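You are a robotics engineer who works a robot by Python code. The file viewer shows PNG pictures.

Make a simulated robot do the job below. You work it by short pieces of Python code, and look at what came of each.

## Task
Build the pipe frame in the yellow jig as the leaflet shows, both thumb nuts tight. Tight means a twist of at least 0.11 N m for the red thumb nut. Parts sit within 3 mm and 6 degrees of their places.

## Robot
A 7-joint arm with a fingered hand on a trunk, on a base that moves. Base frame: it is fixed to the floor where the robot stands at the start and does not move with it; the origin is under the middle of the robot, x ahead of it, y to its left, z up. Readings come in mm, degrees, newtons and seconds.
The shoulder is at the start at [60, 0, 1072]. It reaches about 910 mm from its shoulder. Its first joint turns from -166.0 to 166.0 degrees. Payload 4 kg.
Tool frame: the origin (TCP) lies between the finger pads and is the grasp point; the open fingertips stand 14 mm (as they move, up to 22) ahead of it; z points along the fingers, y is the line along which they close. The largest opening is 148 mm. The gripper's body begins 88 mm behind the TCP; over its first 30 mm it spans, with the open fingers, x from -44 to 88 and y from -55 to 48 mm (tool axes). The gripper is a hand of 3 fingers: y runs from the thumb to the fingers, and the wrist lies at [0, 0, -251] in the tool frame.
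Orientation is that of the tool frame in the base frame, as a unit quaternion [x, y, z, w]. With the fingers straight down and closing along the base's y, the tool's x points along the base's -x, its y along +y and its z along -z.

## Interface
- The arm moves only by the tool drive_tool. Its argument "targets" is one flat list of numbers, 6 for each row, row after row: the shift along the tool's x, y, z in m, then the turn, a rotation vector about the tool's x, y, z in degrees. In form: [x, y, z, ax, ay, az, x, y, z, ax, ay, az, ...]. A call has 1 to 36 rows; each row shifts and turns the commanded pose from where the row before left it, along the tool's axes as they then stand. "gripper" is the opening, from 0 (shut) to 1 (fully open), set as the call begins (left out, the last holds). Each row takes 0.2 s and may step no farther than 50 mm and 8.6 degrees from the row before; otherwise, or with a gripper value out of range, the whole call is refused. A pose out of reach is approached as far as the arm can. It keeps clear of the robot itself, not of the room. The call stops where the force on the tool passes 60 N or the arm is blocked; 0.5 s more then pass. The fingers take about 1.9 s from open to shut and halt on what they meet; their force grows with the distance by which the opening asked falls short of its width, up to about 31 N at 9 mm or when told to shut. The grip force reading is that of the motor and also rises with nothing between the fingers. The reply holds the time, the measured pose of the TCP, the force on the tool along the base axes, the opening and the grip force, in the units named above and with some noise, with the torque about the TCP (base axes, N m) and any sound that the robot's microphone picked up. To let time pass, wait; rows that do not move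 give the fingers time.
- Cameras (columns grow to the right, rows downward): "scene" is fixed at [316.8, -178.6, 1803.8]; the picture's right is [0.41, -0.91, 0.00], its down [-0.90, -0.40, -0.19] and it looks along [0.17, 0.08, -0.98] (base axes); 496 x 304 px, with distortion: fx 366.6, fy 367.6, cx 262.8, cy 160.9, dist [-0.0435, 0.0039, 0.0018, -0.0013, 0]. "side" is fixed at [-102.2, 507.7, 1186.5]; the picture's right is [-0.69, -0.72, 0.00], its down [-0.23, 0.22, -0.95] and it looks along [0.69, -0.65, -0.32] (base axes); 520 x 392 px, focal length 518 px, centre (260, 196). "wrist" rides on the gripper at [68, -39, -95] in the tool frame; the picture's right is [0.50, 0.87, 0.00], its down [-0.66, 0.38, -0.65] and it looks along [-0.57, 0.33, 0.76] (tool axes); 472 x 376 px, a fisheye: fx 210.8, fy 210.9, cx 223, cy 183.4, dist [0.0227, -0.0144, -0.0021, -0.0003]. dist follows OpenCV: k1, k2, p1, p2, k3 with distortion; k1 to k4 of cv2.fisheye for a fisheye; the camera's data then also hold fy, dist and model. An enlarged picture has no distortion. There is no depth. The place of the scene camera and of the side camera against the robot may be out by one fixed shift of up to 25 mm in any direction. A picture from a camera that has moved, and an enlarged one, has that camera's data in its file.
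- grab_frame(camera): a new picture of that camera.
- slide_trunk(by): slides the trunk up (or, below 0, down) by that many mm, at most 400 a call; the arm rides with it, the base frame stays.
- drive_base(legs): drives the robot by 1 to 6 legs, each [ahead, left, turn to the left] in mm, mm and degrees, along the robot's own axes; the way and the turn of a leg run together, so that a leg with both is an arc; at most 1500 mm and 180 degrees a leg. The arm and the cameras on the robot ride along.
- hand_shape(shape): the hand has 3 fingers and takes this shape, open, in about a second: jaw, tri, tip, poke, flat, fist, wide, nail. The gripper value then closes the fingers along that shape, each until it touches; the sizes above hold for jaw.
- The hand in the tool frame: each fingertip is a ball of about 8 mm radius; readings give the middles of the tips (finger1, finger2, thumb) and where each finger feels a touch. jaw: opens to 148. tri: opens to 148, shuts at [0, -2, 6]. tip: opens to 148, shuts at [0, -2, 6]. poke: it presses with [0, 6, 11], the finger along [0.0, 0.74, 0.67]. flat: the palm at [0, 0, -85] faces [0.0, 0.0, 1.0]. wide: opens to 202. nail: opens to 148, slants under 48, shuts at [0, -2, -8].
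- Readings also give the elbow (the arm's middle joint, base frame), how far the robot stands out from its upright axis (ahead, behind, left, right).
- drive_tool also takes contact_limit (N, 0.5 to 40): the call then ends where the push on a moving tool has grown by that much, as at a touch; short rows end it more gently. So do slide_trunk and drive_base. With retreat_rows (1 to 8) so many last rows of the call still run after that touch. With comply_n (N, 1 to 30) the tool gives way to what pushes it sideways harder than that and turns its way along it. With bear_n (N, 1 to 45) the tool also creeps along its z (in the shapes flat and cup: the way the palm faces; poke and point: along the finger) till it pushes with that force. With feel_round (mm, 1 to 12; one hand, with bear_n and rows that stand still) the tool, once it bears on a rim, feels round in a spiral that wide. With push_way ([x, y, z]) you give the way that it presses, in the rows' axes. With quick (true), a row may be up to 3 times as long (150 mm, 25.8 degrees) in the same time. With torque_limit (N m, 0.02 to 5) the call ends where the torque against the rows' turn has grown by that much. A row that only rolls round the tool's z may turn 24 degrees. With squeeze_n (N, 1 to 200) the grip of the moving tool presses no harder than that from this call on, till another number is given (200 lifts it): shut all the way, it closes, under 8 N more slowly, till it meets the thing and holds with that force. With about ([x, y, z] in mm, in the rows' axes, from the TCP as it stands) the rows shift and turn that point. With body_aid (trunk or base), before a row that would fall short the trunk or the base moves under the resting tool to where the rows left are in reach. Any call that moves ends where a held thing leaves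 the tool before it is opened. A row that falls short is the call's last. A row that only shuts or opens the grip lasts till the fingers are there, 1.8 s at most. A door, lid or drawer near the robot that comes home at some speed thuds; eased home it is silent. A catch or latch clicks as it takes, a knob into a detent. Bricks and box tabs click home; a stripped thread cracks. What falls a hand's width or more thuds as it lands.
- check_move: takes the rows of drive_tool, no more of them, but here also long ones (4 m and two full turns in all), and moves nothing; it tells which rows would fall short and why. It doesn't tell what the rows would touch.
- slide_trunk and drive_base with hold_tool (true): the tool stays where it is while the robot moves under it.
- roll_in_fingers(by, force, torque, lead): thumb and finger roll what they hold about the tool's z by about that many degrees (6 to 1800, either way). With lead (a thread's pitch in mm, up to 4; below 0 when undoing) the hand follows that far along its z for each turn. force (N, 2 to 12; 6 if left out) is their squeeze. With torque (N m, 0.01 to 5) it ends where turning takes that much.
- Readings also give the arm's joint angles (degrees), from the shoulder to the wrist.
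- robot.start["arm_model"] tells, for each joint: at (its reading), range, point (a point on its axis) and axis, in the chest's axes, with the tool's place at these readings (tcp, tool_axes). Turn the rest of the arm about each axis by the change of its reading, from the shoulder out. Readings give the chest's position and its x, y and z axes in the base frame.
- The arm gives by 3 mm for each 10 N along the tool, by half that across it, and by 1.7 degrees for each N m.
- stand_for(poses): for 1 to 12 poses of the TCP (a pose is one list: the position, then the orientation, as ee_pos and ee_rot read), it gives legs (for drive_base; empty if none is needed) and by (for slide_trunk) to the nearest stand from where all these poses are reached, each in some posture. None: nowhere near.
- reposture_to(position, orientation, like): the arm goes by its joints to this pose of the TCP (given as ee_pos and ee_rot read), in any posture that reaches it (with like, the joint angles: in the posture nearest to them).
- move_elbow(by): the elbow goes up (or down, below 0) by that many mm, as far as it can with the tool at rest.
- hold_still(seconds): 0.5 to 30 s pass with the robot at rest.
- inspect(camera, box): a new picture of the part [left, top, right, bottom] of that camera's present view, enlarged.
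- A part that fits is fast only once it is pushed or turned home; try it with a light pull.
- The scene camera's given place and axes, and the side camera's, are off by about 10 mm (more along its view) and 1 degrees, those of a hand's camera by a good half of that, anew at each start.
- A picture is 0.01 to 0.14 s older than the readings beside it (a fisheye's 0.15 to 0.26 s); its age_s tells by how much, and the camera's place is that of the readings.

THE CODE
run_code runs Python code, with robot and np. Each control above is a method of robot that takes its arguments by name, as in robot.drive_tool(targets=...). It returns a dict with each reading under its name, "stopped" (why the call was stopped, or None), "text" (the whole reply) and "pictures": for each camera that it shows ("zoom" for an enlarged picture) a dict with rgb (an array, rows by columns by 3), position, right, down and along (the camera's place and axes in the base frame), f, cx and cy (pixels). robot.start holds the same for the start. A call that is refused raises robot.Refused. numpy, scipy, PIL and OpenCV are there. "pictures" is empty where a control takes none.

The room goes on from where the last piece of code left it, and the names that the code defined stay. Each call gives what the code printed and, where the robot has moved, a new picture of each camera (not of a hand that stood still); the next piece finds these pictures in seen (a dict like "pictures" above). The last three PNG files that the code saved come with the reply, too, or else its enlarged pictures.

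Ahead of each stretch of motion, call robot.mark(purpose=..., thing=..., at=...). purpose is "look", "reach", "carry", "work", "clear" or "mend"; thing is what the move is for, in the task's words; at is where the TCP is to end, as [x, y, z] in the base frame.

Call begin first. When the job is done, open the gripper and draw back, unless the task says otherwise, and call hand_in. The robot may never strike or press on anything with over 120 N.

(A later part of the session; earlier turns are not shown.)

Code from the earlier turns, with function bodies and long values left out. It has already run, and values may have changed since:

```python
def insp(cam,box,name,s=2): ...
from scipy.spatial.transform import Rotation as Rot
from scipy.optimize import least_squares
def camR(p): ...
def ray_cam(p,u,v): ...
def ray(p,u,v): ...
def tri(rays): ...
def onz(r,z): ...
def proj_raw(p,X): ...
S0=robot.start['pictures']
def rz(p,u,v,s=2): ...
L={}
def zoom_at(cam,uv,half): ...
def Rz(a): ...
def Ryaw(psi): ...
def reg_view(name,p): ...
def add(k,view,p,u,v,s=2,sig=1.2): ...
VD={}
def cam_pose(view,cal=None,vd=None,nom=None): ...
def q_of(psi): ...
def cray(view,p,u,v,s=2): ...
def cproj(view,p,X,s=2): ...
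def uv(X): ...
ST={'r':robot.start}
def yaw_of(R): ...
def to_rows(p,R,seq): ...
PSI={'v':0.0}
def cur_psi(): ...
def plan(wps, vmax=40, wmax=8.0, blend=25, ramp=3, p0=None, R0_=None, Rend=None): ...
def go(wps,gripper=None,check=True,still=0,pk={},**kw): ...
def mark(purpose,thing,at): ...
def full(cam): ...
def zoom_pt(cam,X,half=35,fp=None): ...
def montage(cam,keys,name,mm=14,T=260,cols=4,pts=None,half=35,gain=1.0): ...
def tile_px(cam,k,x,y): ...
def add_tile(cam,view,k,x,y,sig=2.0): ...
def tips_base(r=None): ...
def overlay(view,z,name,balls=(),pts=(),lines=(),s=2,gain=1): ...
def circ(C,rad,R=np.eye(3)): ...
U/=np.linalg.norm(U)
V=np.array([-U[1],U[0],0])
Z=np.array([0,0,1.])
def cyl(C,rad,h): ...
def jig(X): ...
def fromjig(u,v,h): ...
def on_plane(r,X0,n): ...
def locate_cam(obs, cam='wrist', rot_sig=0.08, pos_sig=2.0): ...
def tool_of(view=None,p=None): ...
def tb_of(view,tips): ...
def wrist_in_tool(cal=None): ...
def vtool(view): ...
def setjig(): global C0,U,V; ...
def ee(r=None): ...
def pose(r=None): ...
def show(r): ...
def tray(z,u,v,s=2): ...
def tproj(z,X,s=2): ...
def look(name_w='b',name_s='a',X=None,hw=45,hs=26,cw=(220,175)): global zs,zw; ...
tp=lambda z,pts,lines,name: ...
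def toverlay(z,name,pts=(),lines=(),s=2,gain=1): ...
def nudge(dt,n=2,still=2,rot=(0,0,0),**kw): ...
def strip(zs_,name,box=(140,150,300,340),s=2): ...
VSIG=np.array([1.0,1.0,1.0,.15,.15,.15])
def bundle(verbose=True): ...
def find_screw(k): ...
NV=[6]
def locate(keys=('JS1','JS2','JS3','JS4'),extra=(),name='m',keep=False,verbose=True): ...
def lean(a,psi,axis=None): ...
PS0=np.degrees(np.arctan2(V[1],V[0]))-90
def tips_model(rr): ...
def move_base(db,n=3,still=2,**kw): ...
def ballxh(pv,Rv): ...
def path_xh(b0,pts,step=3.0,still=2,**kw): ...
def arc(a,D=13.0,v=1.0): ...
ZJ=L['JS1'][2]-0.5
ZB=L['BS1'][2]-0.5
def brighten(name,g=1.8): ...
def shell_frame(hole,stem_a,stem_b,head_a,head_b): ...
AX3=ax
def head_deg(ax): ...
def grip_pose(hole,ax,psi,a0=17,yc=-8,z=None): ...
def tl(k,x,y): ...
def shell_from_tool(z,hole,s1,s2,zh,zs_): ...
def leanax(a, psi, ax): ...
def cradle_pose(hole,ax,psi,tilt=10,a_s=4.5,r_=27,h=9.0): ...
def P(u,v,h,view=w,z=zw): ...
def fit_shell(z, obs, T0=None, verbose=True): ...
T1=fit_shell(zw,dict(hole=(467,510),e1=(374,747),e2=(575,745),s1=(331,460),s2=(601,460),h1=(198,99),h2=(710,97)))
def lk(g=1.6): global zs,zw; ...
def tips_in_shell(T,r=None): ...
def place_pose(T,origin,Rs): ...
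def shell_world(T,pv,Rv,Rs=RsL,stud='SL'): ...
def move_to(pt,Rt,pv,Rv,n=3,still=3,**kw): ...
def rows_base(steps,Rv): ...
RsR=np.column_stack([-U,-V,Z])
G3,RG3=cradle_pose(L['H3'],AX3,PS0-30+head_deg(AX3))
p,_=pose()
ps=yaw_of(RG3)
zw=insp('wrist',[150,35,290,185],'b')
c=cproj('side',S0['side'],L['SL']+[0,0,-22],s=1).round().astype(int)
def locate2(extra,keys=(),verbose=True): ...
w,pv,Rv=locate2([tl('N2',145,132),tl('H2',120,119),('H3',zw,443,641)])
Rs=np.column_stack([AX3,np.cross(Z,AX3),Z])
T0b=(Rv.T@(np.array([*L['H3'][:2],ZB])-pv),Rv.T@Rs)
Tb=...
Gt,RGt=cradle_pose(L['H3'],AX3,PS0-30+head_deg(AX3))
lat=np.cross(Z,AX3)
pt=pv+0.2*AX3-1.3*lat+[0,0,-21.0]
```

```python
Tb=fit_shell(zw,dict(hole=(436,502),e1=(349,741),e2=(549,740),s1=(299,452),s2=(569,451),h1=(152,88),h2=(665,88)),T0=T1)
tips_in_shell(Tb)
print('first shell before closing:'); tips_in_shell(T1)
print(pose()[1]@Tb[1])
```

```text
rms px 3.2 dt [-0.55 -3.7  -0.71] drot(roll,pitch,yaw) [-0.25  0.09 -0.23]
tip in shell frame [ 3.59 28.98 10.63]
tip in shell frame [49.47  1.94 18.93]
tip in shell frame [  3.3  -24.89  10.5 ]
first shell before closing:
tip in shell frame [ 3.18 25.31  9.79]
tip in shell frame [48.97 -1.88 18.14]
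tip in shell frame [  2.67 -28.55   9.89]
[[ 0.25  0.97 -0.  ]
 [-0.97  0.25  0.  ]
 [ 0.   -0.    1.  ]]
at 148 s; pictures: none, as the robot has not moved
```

```python
r=move_base(-2.1*lat+[0,0,-0.9],n=1,still=2)
zw=insp('wrist',[130,60,310,240],'c'); 
r=show(robot.drive_tool(targets=[0.0]*6*2,gripper=40/148,squeeze_n=4)) if False else r
brighten('c',1.6)
```

```text
t: 148.6 | ee_pos: [608.1, -336.3, 807.5] | force: [0.4, 0.2, 0.8] | mean force: [0.22, 0.34, -0.26] | ft_torque: [0.01, 0.0, 0.01] | width: 46.8 | grasp_force: 0.2 | fingertips: [[26.2, 15.5, 6.3], [-27.7, 15.2, 5.9], [-0.3, -31.4, 6.2]] | joint angles: [-10.0, 45.6, -31.7, 105.8, 26.3, 31.0, -19.7] | CAMTOOL [ 607.76 -336.96  805.16] yaw -105.13 tilt 10.13 | stopped: None
at 149 s; pictures: scene, wrist, side, c.png
```

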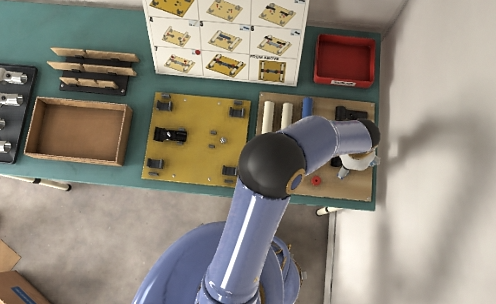

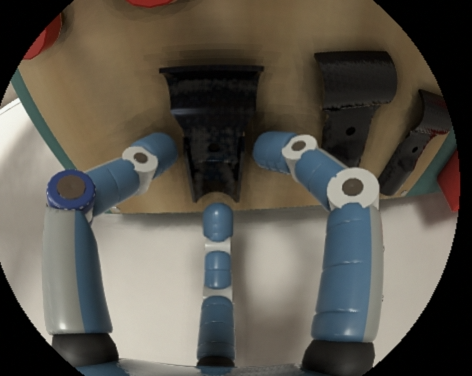

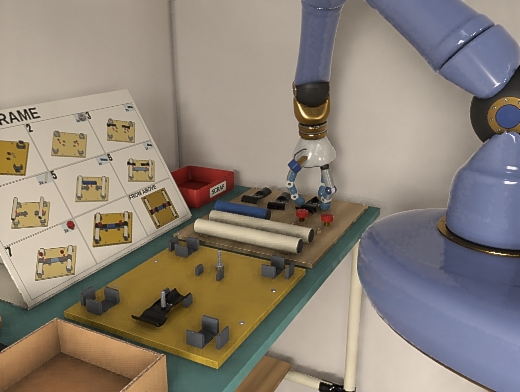

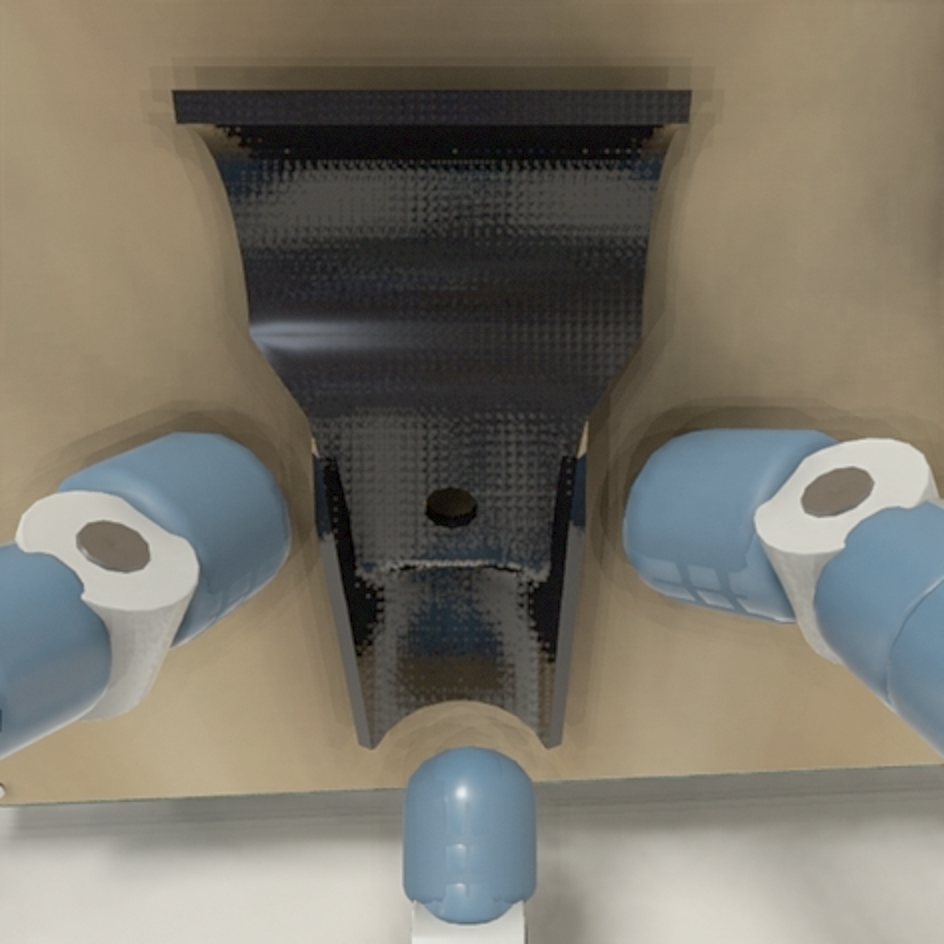

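```python
r=show(robot.drive_tool(targets=[0.0]*6*4,gripper=30/148,squeeze_n=4))
if 2.5<r['grasp_force']<6 and 31<r['width']<35:
    mark('carry','second lower shell',pose()[0]+[0,0,12])
    r=move_base([0,0,12],n=4,still=3)
lk()
```

```text
t: 150.0 | ee_pos: [608.2, -336.4, 807.4] | force: [-0.1, 0.3, -0.2] | mean force: [-0.08, 0.05, 0.0] | ft_torque: [-0.02, -0.03, -0.03] | width: 32.3 | grasp_force: 3.3 | fingertips: [[19.6, 14.9, 6.3], [-16.7, 10.0, 3.8], [0.2, -23.5, 6.0]] | touch: [[16.4, 8.9, 3.5], -, [1.9, -18.7, 4.4]] | joint angles: [-10.0, 45.6, -31.7, 105.8, 26.3, 30.9, -19.7] | CAMTOOL [ 607.75 -336.98  805.08] yaw -105.14 tilt 10.14 | stopped: None
t: 151.5 | ee_pos: [608.4, -334.5, 819.0] | force: [-0.4, 0.4, -1.3] | mean force: [0.2, 0.02, -0.43] | ft_torque: [-0.05, 0.02, 0.01] | width: 32.3 | grasp_force: 3.8 | fingertips: [[21.1, 13.4, 5.9], [-16.7, 10.0, 3.8], [0.2, -23.5, 6.0]] | touch: [[17.8, 7.9, 4.5], -, [3.3, -19.1, 2.8]] | joint angles: [-10.8, 44.1, -32.7, 105.9, 25.4, 32.3, -19.1] | CAMTOOL [ 607.28 -335.66  818.02] yaw -105.06 tilt 10.16 | stopped: None
at 152 s; pictures: scene, wrist, side, b.png, a.png
```

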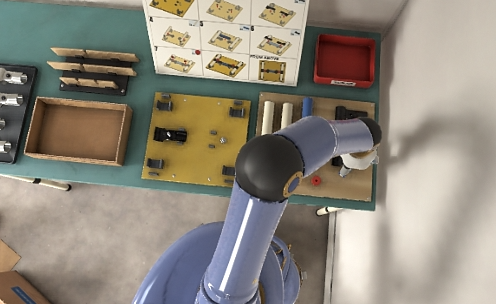

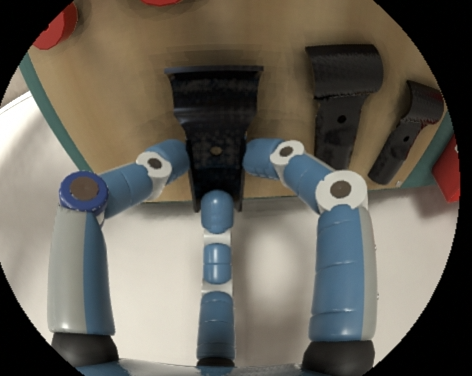

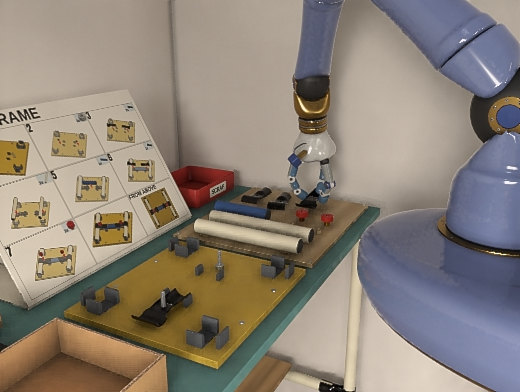

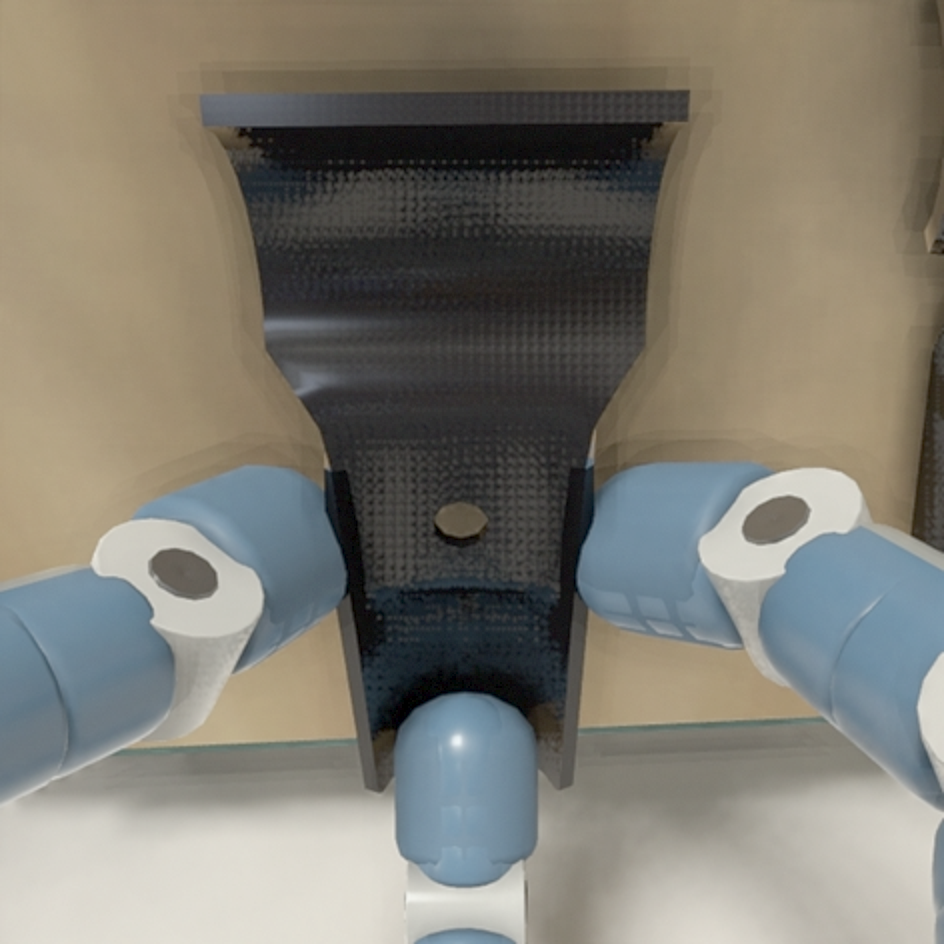

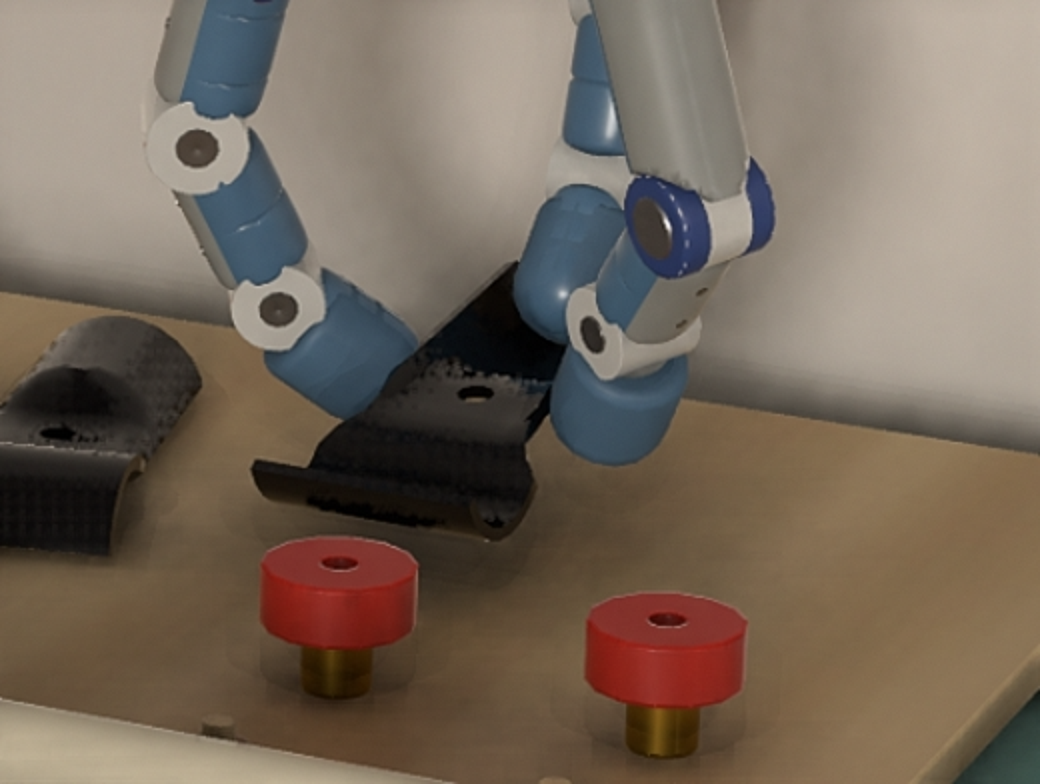

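```python
Tb2=fit_shell(zw,dict(hole=(461,524),e1=(364,789),e2=(574,785),s1=(327,470),s2=(593,466),h1=(201,95),h2=(689,90)),T0=T1)
tips_in_shell(Tb2)
zU=insp('wrist',[295,35,455,195],'c'); brighten('c',1.8)
montage('wrist',['N2','H2','H1','BS1','BS2','BS3'],'m',mm=12,gain=1.5);
print({k:uv(L[k]) for k in ['BS1','BS2','BS3','BS4']})
```

```text
rms px 3.4 dt [ 2.2  -0.93  1.36] drot(roll,pitch,yaw) [-1.13 -7.38  0.01]
tip in shell frame [ 5.44 21.7   9.21]
tip in shell frame [36.33 -0.24 12.21]
tip in shell frame [  5.05 -20.7    8.33]
{'BS1': array([244.33, 642.98, 788.16]), 'BS2': array([567.99, 642.6 , 788.19]), 'BS3': array([243.99, 369.81, 788.2 ]), 'BS4': array([567.34, 369.28, 788.17])}
at 152 s; pictures: c.png, m.png
```

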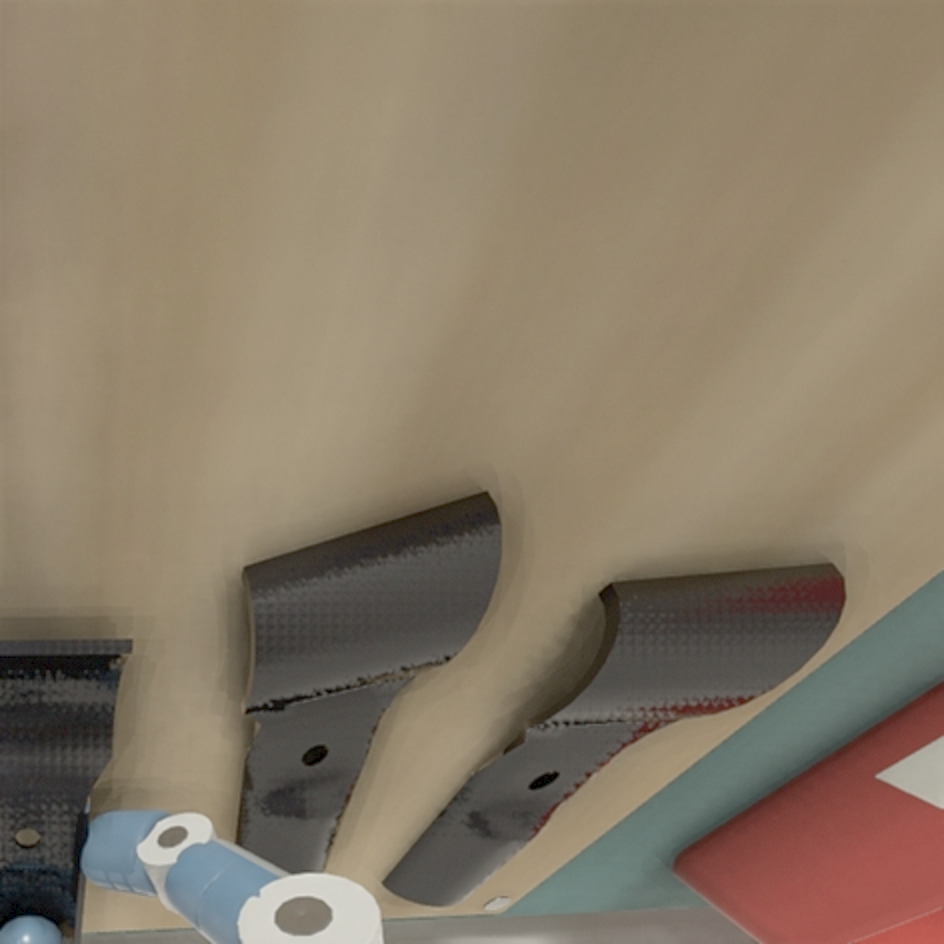

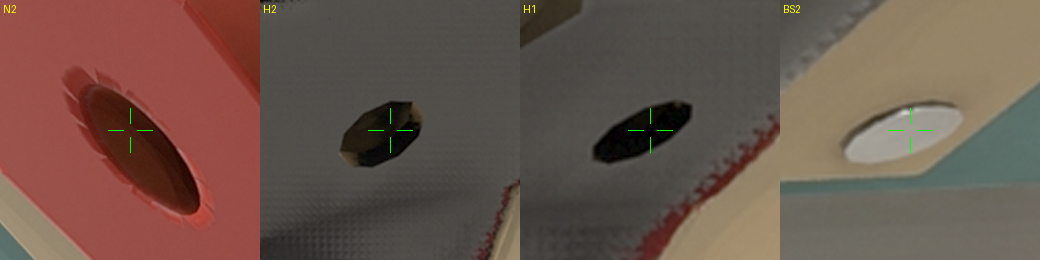

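```python
pH,RH=place_pose(Tb2,[*L['SR'][:2],822.1+12-6.6],RsR); ps=yaw_of(RH); print(pH,ps)
PSI['v']=-105.1
p,_=pose()
mark('carry','second lower shell',pH)
r=go([(np.r_[p[:2]-6*U[:2],858],-97),(np.r_[pH[:2]+6*U[:2],862],ps-4),(pH,ps)],still=3,pk=dict(vmax=26,wmax=7.5,blend=25,ramp=4,Rend=RH))
lk()
```

```text
[507.97  37.   842.69] 78.98666751231882
31 rows
t: 157.8 | ee_pos: [507.6, 37.6, 844.6] | force: [-0.1, 0.6, -0.4] | mean force: [-0.02, 0.23, -0.68] | ft_torque: [0.01, 0.02, 0.0] | width: 32.6 | grasp_force: 3.6 | fingertips: [[20.6, 12.4, 6.1], [-16.7, 10.0, 3.8], [0.2, -23.5, 6.0]] | touch: [[18.0, 7.5, 4.3], -, [3.2, -18.1, 3.4]] | joint angles: [-16.4, 32.1, 16.7, 114.6, -10.9, 35.3, -129.4] | CAMTOOL [506.65  37.84 843.37] yaw 79.10 tilt 2.57 | stopped: None
at 158 s; pictures: scene, wrist, side, b.png, a.png
```

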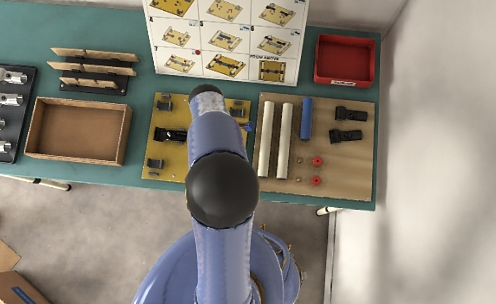

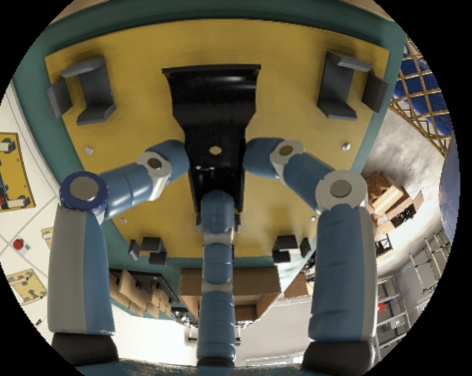

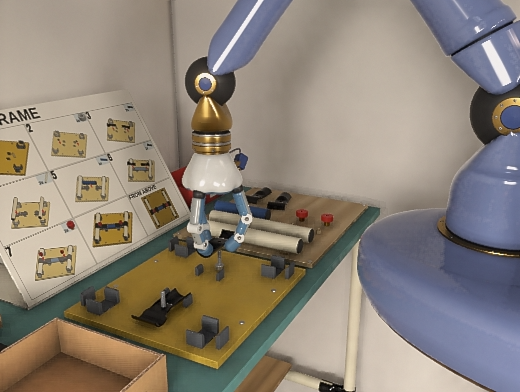

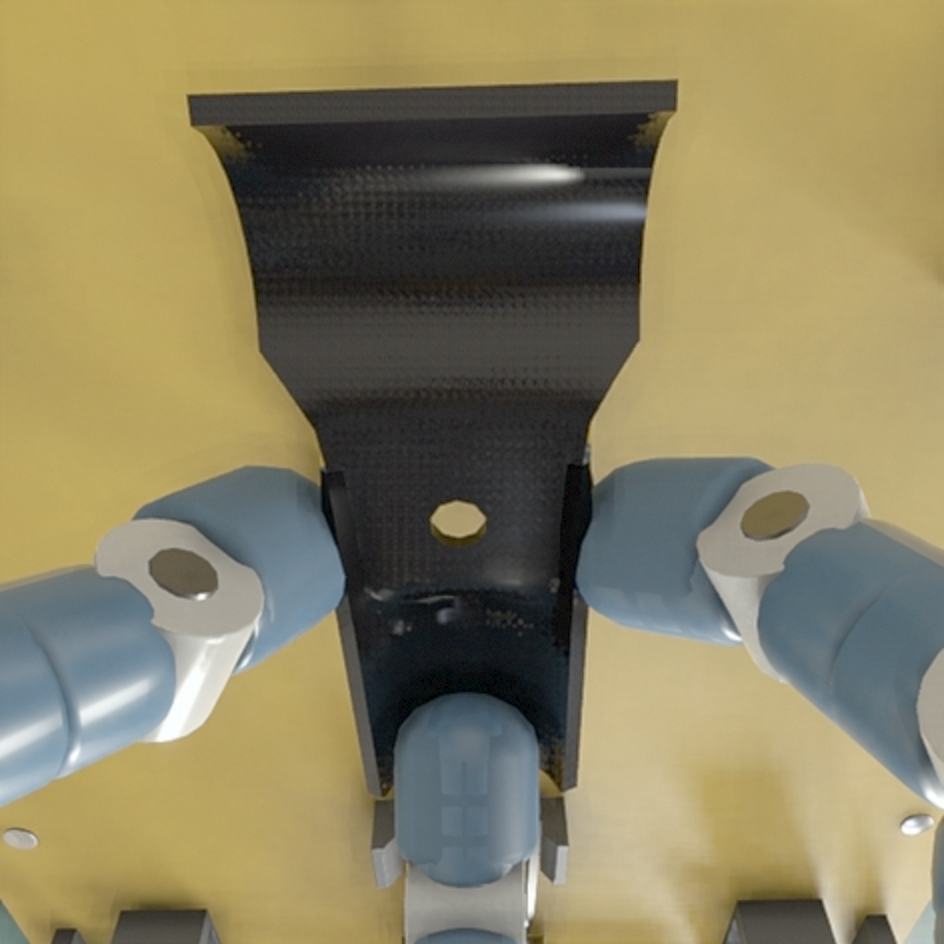

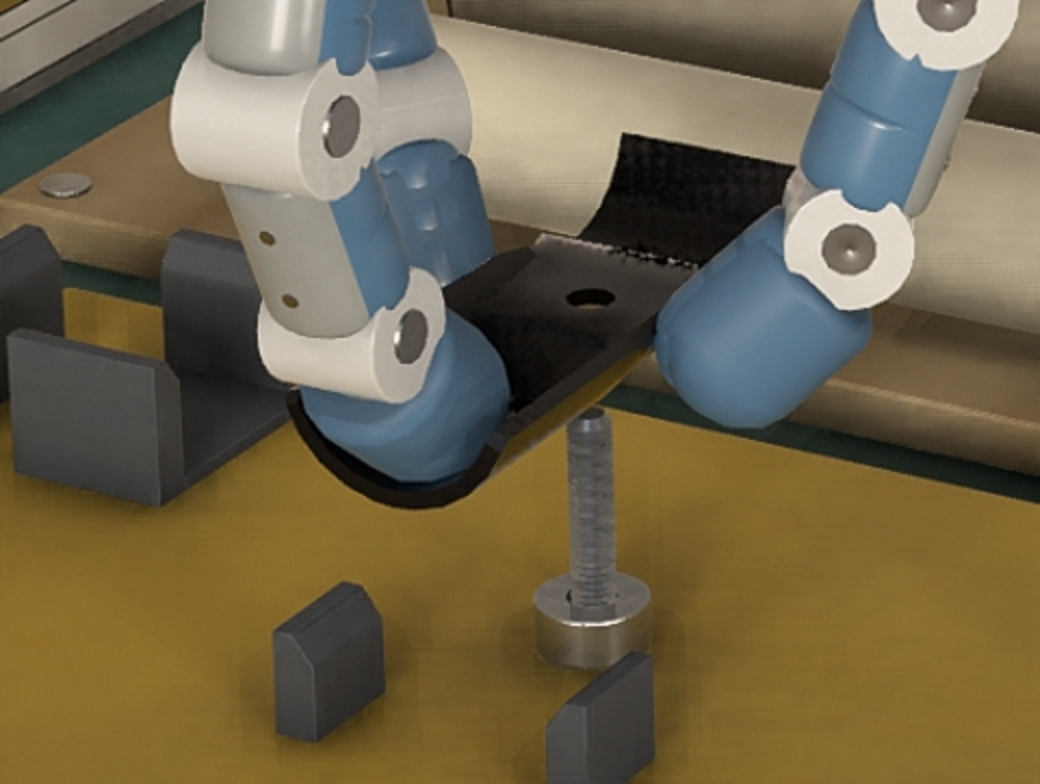

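```python
Tb3=fit_shell(zw,dict(hole=(458,523),e1=(367,792),e2=(577,786),s1=(321,473),s2=(590,463),h1=(187,95),h2=(678,80)),T0=T1)
tips_in_shell(Tb3)
w,pv,Rv=locate(); o,R=shell_world(Tb3,pv,Rv,RsR,'SR')
pt,Rt=place_pose(Tb3,[*L['SR'][:2],822.1+1.5-6.6],RsR); print(pt-pv)
if np.linalg.norm((pt-pv)[:2])<4:
    mark('carry','second lower shell',pt)
    r=move_to(pt,Rt,pv,Rv,n=3,still=3)
    w,pv,Rv=locate(); o,R=shell_world(Tb3,pv,Rv,RsR,'SR')
    lk()
    zh=insp('wrist',[202,136,230,164],'c')
    overlay(w,zh,'c',pts=[L['SR'],o+R@[0,0,9]],lines=[circ(L['SR'],1.7),circ(o+R@[0,0,9],3.25)],gain=1.8)
```

```text
rms px 3.0 dt [ 1.72 -1.31  1.9 ] drot(roll,pitch,yaw) [-1.53 -7.59  0.92]
tip in shell frame [ 6.15 20.83  8.5 ]
tip in shell frame [36.78 -0.52 11.49]
tip in shell frame [  5.14 -20.44   7.6 ]
w35 ['JS1', 'JS2', 'JS3', 'JS4'] d [ 0.4  -0.7   0.06 -0.02  0.02  0.02] cost 0.4 tool [507.09  37.13 843.41] yaw 79.10
hole-stud u 0.02 v -0.40 z 14.45 roll,pitch,yaw [-0.46 -0.19  1.05]
[  0.71   0.29 -11.88]
t: 159.1 | ee_pos: [509.0, 36.8, 831.8] | force: [-0.6, 0.0, -0.5] | mean force: [0.49, -0.09, -0.5] | ft_torque: [0.03, 0.03, 0.02] | width: 32.1 | grasp_force: 3.9 | fingertips: [[20.9, 13.0, 5.8], [-16.7, 10.0, 3.8], [0.2, -23.5, 6.0]] | touch: [[17.7, 7.6, 3.7], -, [3.0, -19.3, 3.4]] | joint angles: [-16.8, 34.1, 16.1, 114.0, -11.2, 34.4, -128.4] | CAMTOOL [508.26  38.53 830.53] yaw 77.93 tilt 2.88 | stopped: None
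w36 ['JS1', 'JS2', 'JS4'] d [ 0.22 -1.35  0.24 -0.01 -0.01  0.13] cost 1.2 tool [508.47  37.16 830.76] yaw 78.04
hole-stud u 0.44 v 0.53 z 1.78 roll,pitch,yaw [ 0.09 -0.22 -0.01]
at 159 s; pictures: scene, wrist, side, b.png, a.png, c.png
```

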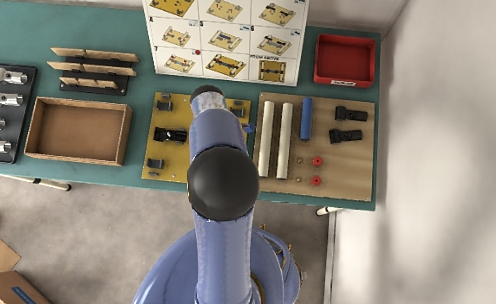

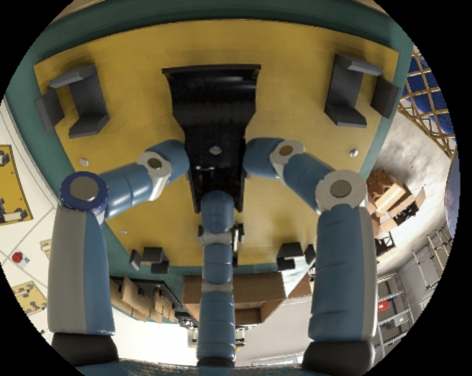

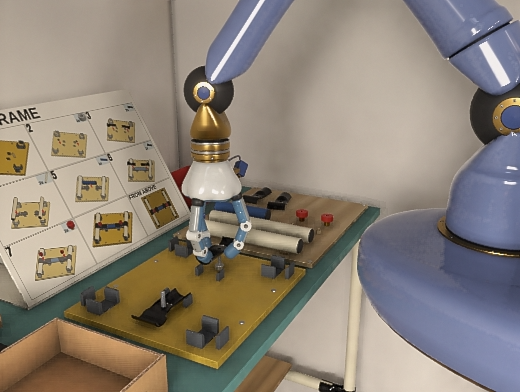

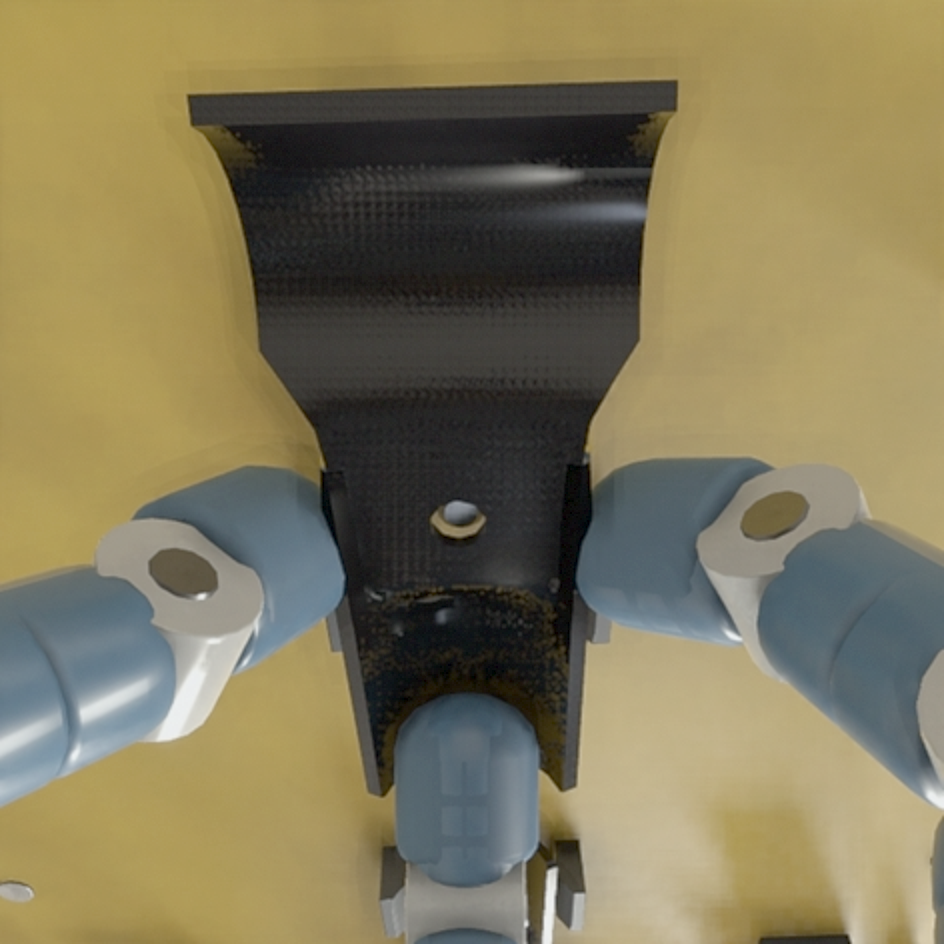

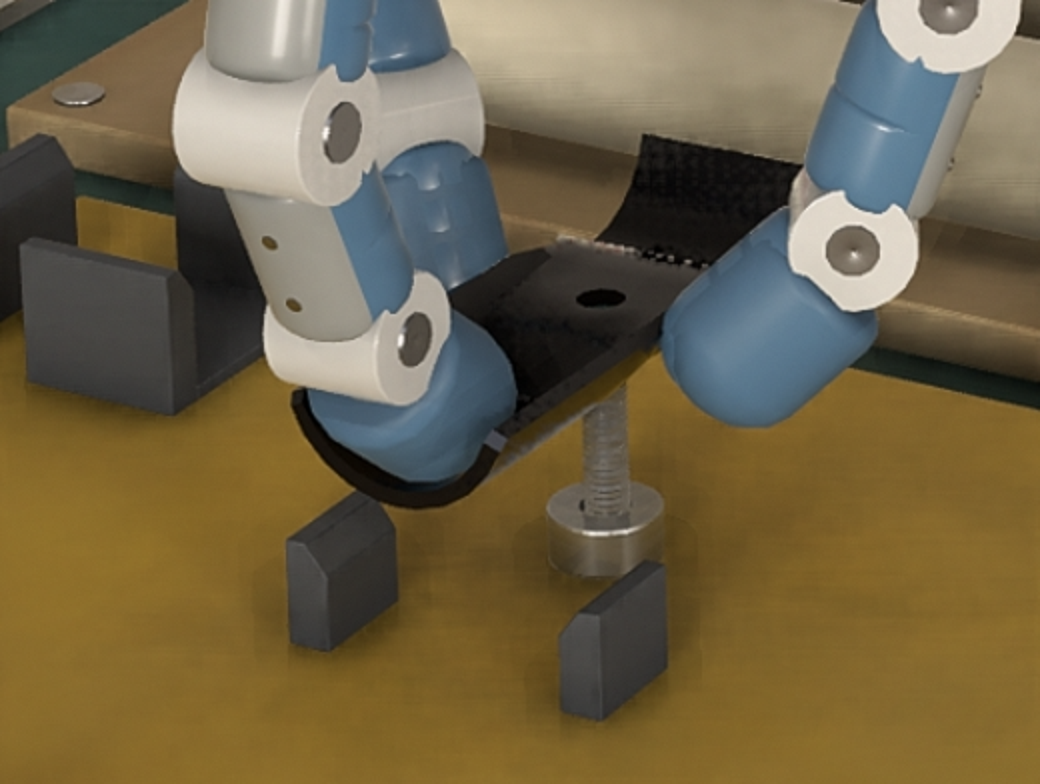

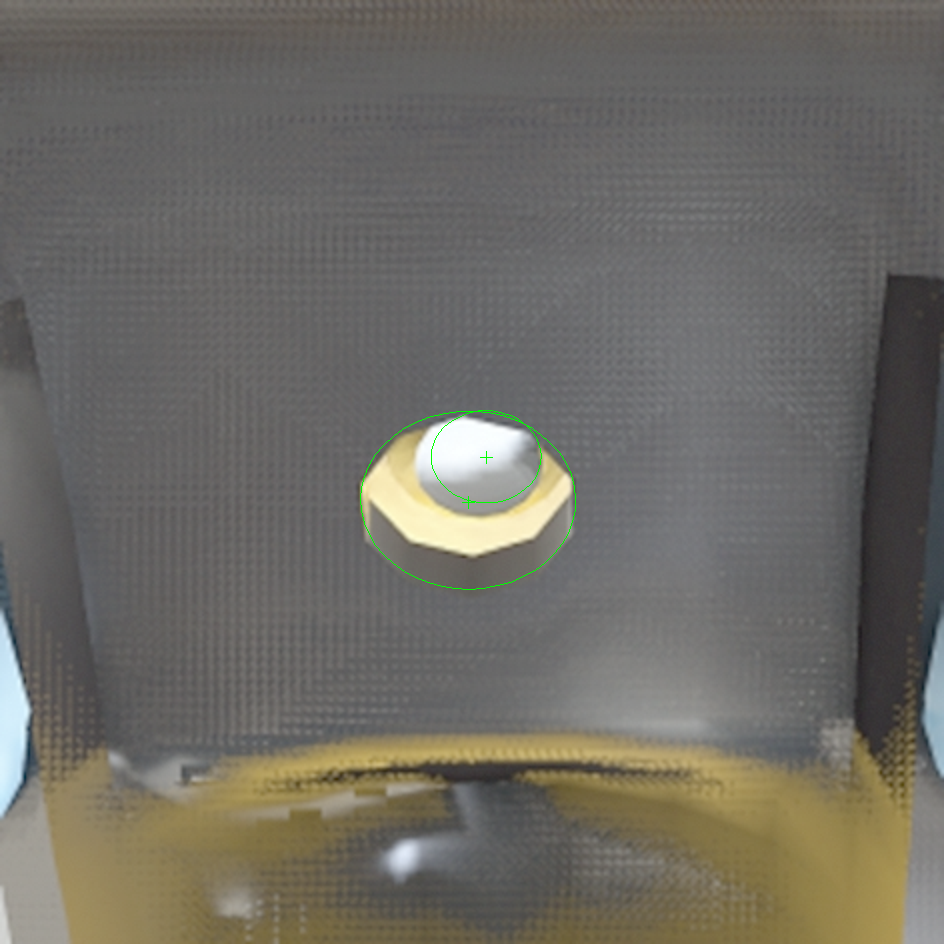

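```python
corr=-0.3*U-0.3*V
mark('carry','second lower shell',pv+corr+[0,0,-25])
steps=[corr+[0,0,-0.7],[0,0,-1.5],[0,0,-2],[0,0,-3],[0,0,-4],[0,0,-4],[0,0,-4],[0,0,-3],[0,0,-1.8],[0,0,-1]]+[[0,0,0]]*2
r=show(robot.drive_tool(targets=rows_base(steps,Rv),contact_limit=2.2))
w,pv,Rv=locate(); o,R=shell_world(Tb3,pv,Rv,RsR,'SR'); print(o[2]-ZJ)
lk()
zsc=insp('scene',[245,80,385,200],'c')
```

```text
t: 161.7 | ee_pos: [510.4, 38.0, 807.1] | force: [-0.3, 0.4, -0.8] | mean force: [-0.58, -0.04, -0.6] | ft_torque: [0.01, 0.0, -0.03] | width: 31.7 | grasp_force: 3.7 | fingertips: [[20.9, 13.0, 5.8], [-16.0, 10.5, 4.2], [0.2, -23.5, 6.0]] | touch: [[18.1, 8.4, 3.4], -, [2.7, -18.9, 3.1]] | joint angles: [-17.6, 37.5, 15.1, 113.9, -12.6, 31.2, -127.4] | CAMTOOL [508.85  39.07 806.09] yaw 77.93 tilt 2.72 | stopped: None
w37 ['JS1', 'JS4'] d [-0.18 -1.63  0.8   0.01 -0.03  0.03] cost 1.3 tool [508.6   37.43 806.91] yaw 77.97
hole-stud u 0.23 v 0.74 z -22.05 roll,pitch,yaw [ 0.03 -0.16 -0.07]
2.525081853778829
at 162 s; pictures: scene, wrist, side, b.png, a.png, c.png
```

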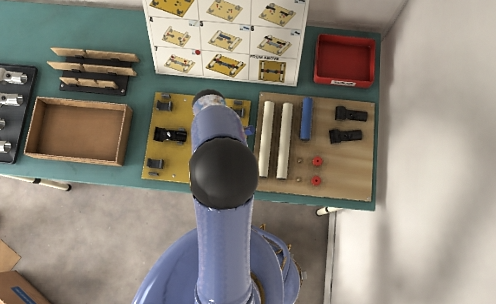

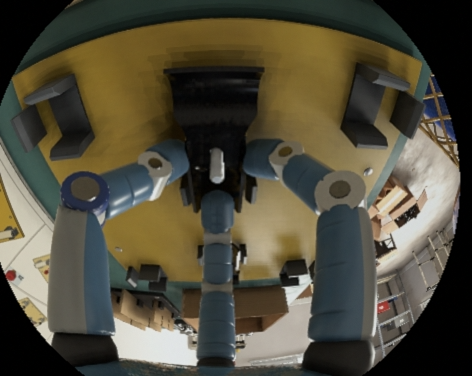

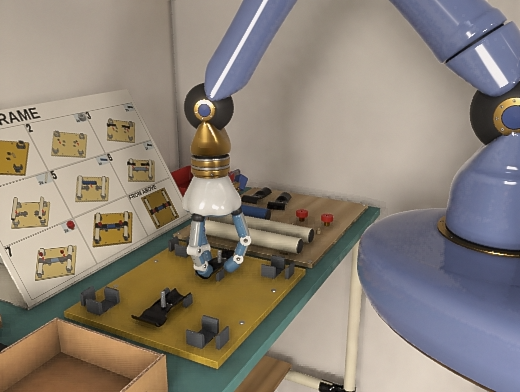

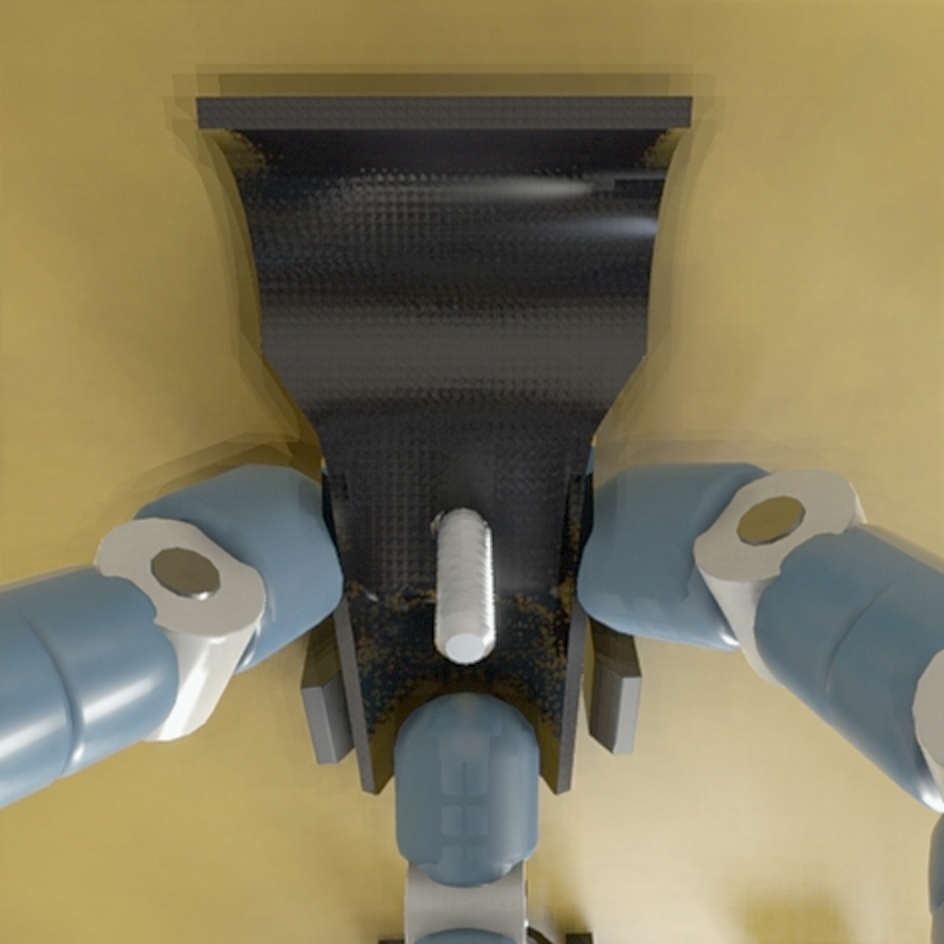

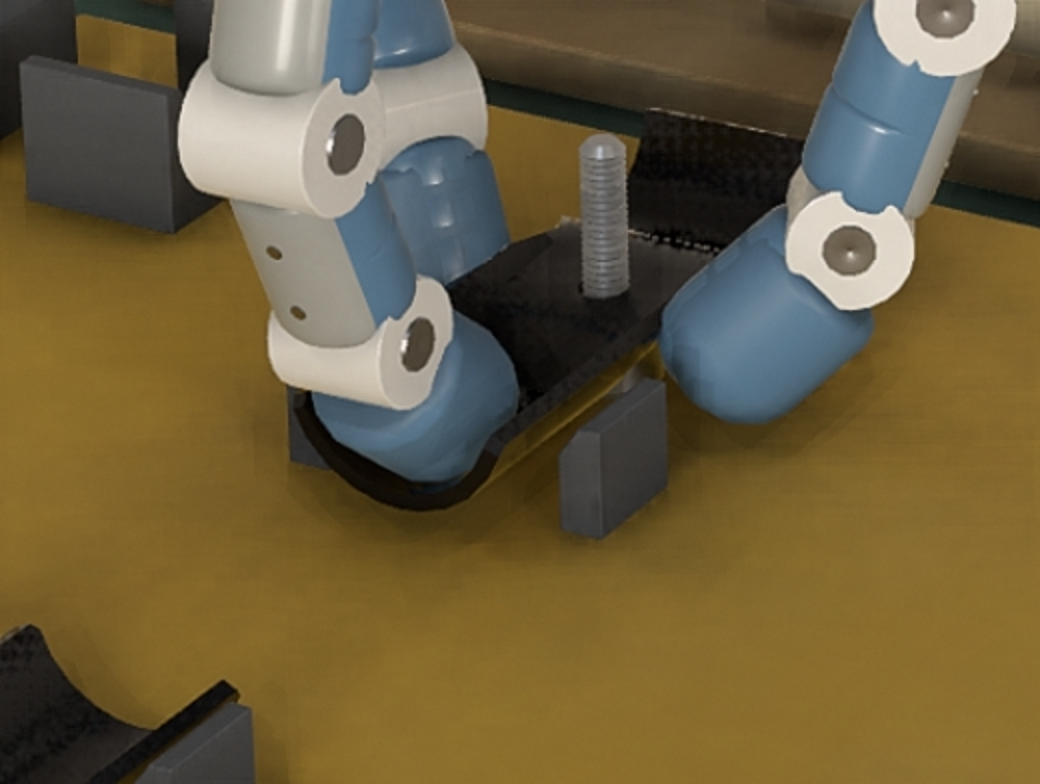

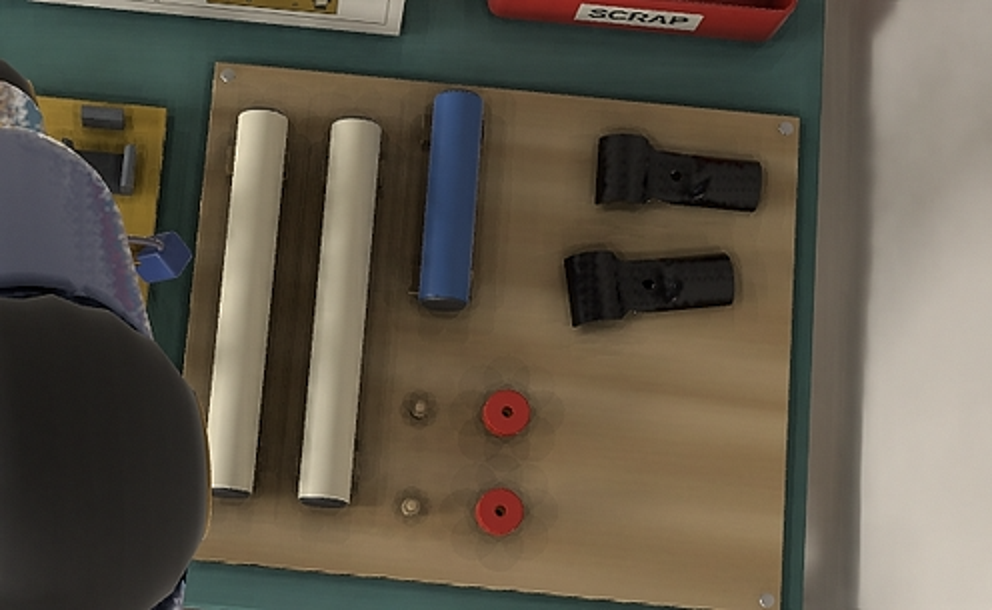

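```python
def sc(u,v,z=803.5): return onz(cray('scene',zsc,u,v),z)
for n_,a,b in [('p1 far',(238,114),(288,118)),('p1 near',(202,488),(252,492)),('p2 far',(331,121),(382,125)),('p2 near',(298,498),(349,502)),('b far',(434,94),(484,98)),('b near',(419,300),(469,304))]:
    A,B=sc(*a),sc(*b); print(n_,uv((A+B)/2),np.linalg.norm(A-B))
print('check screws',uv(sc(227,76,788.2)),uv(sc(786,129,788.2)),uv(sc(767,600,788.2)),'nuts',uv(sc(507,412,808.5)),uv(L['N1']),uv(sc(500,511,808.5)),uv(L['N2']))
zs=insp('side',[255,195,335,260],'a')
print(uv(L['SL']),uv(L['SR']))
```

```text
p1 far [267.53 614.75 803.5 ] 28.451269838820963
p1 near [267.51 399.27 803.5 ] 27.318058674445407
p2 far [320.68 615.73 803.5 ] 28.99141012824149
p2 near [320.31 398.81 803.5 ] 27.82873585998607
b far [377.44 637.5  803.5 ] 28.508092771133775
b near [377.64 516.04 803.5 ] 27.86986394691554
check screws [244.46 642.67 788.2 ] [568.11 641.8  788.2 ] [567.52 369.26 788.2 ] nuts [415.93 456.07 808.5 ] [415.76 456.25 808.51] [415.72 401.17 808.5 ] [415.44 401.33 808.51]
[ -4.26 491.59 822.14] [147.76 491.59 822.17]
at 162 s; pictures: a.png
```

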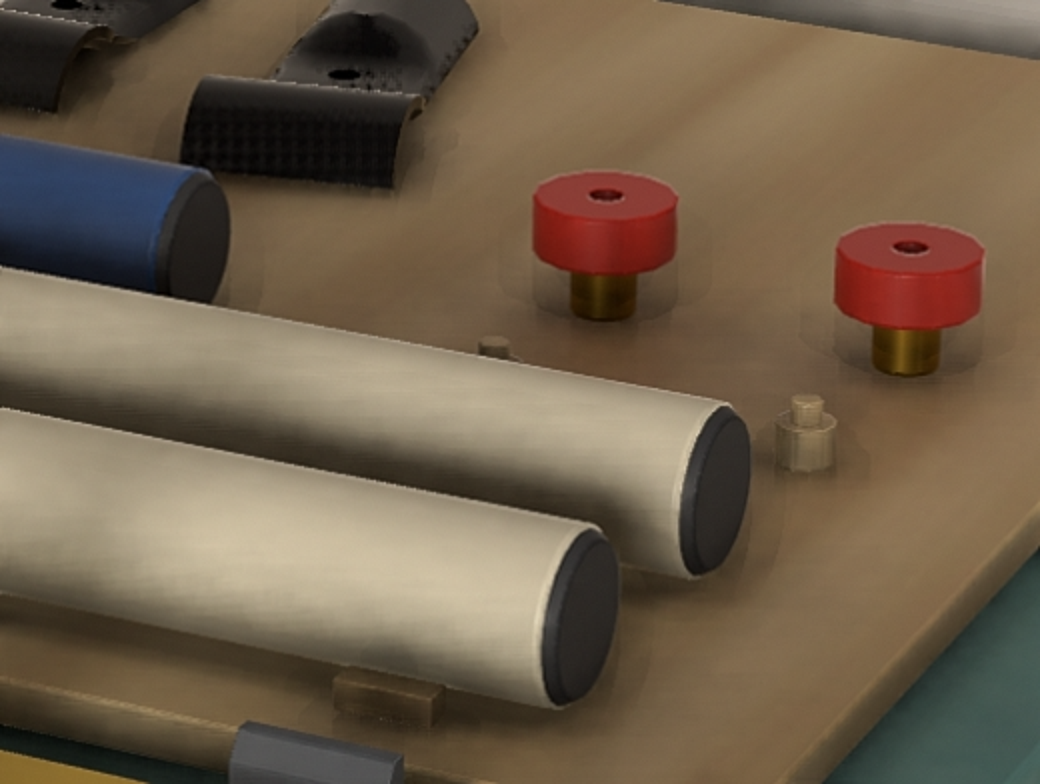

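```python
def onplane(r,n,c):
    o,d=r; return o+d*(c-o@n)/(d@n)
print(uv(onplane(cray('side',zs,587,619),U,267.5)),uv(onplane(cray('side',zs,720,492),U,320.4)),uv(onplane(cray('side',zs,199,243),U,377.5)))
def W(u,v,z): return u*U+v*V+z*Z
def ring(c,axis,rad,n=32):
    e1=np.cross(axis,Z); e1/=np.linalg.norm(e1); e2=np.cross(axis,e1)
    return [c+rad*(np.cos(t)*e1+np.sin(t)*e2) for t in np.linspace(0,2*np.pi,n)]
def pipe_lines(u,v0,v1,z,rad=14): return [ring(W(u,v0,z),V,rad),ring(W(u,v1,z),V,rad)]
zs2=insp('side',[185,185,315,265],'a')
ln=pipe_lines(267.5,398.5,615.5,802)+pipe_lines(320.4,398.5,615.5,802)+pipe_lines(377.5,516,637.5,802)
overlay('side',zs,'a',lines=ln); overlay('scene',zsc,'c',lines=ln)
```

```text
[267.5  397.17 801.06] [320.4  397.24 801.16] [377.5  514.67 802.56]
at 162 s; pictures: a.png, c.png
```

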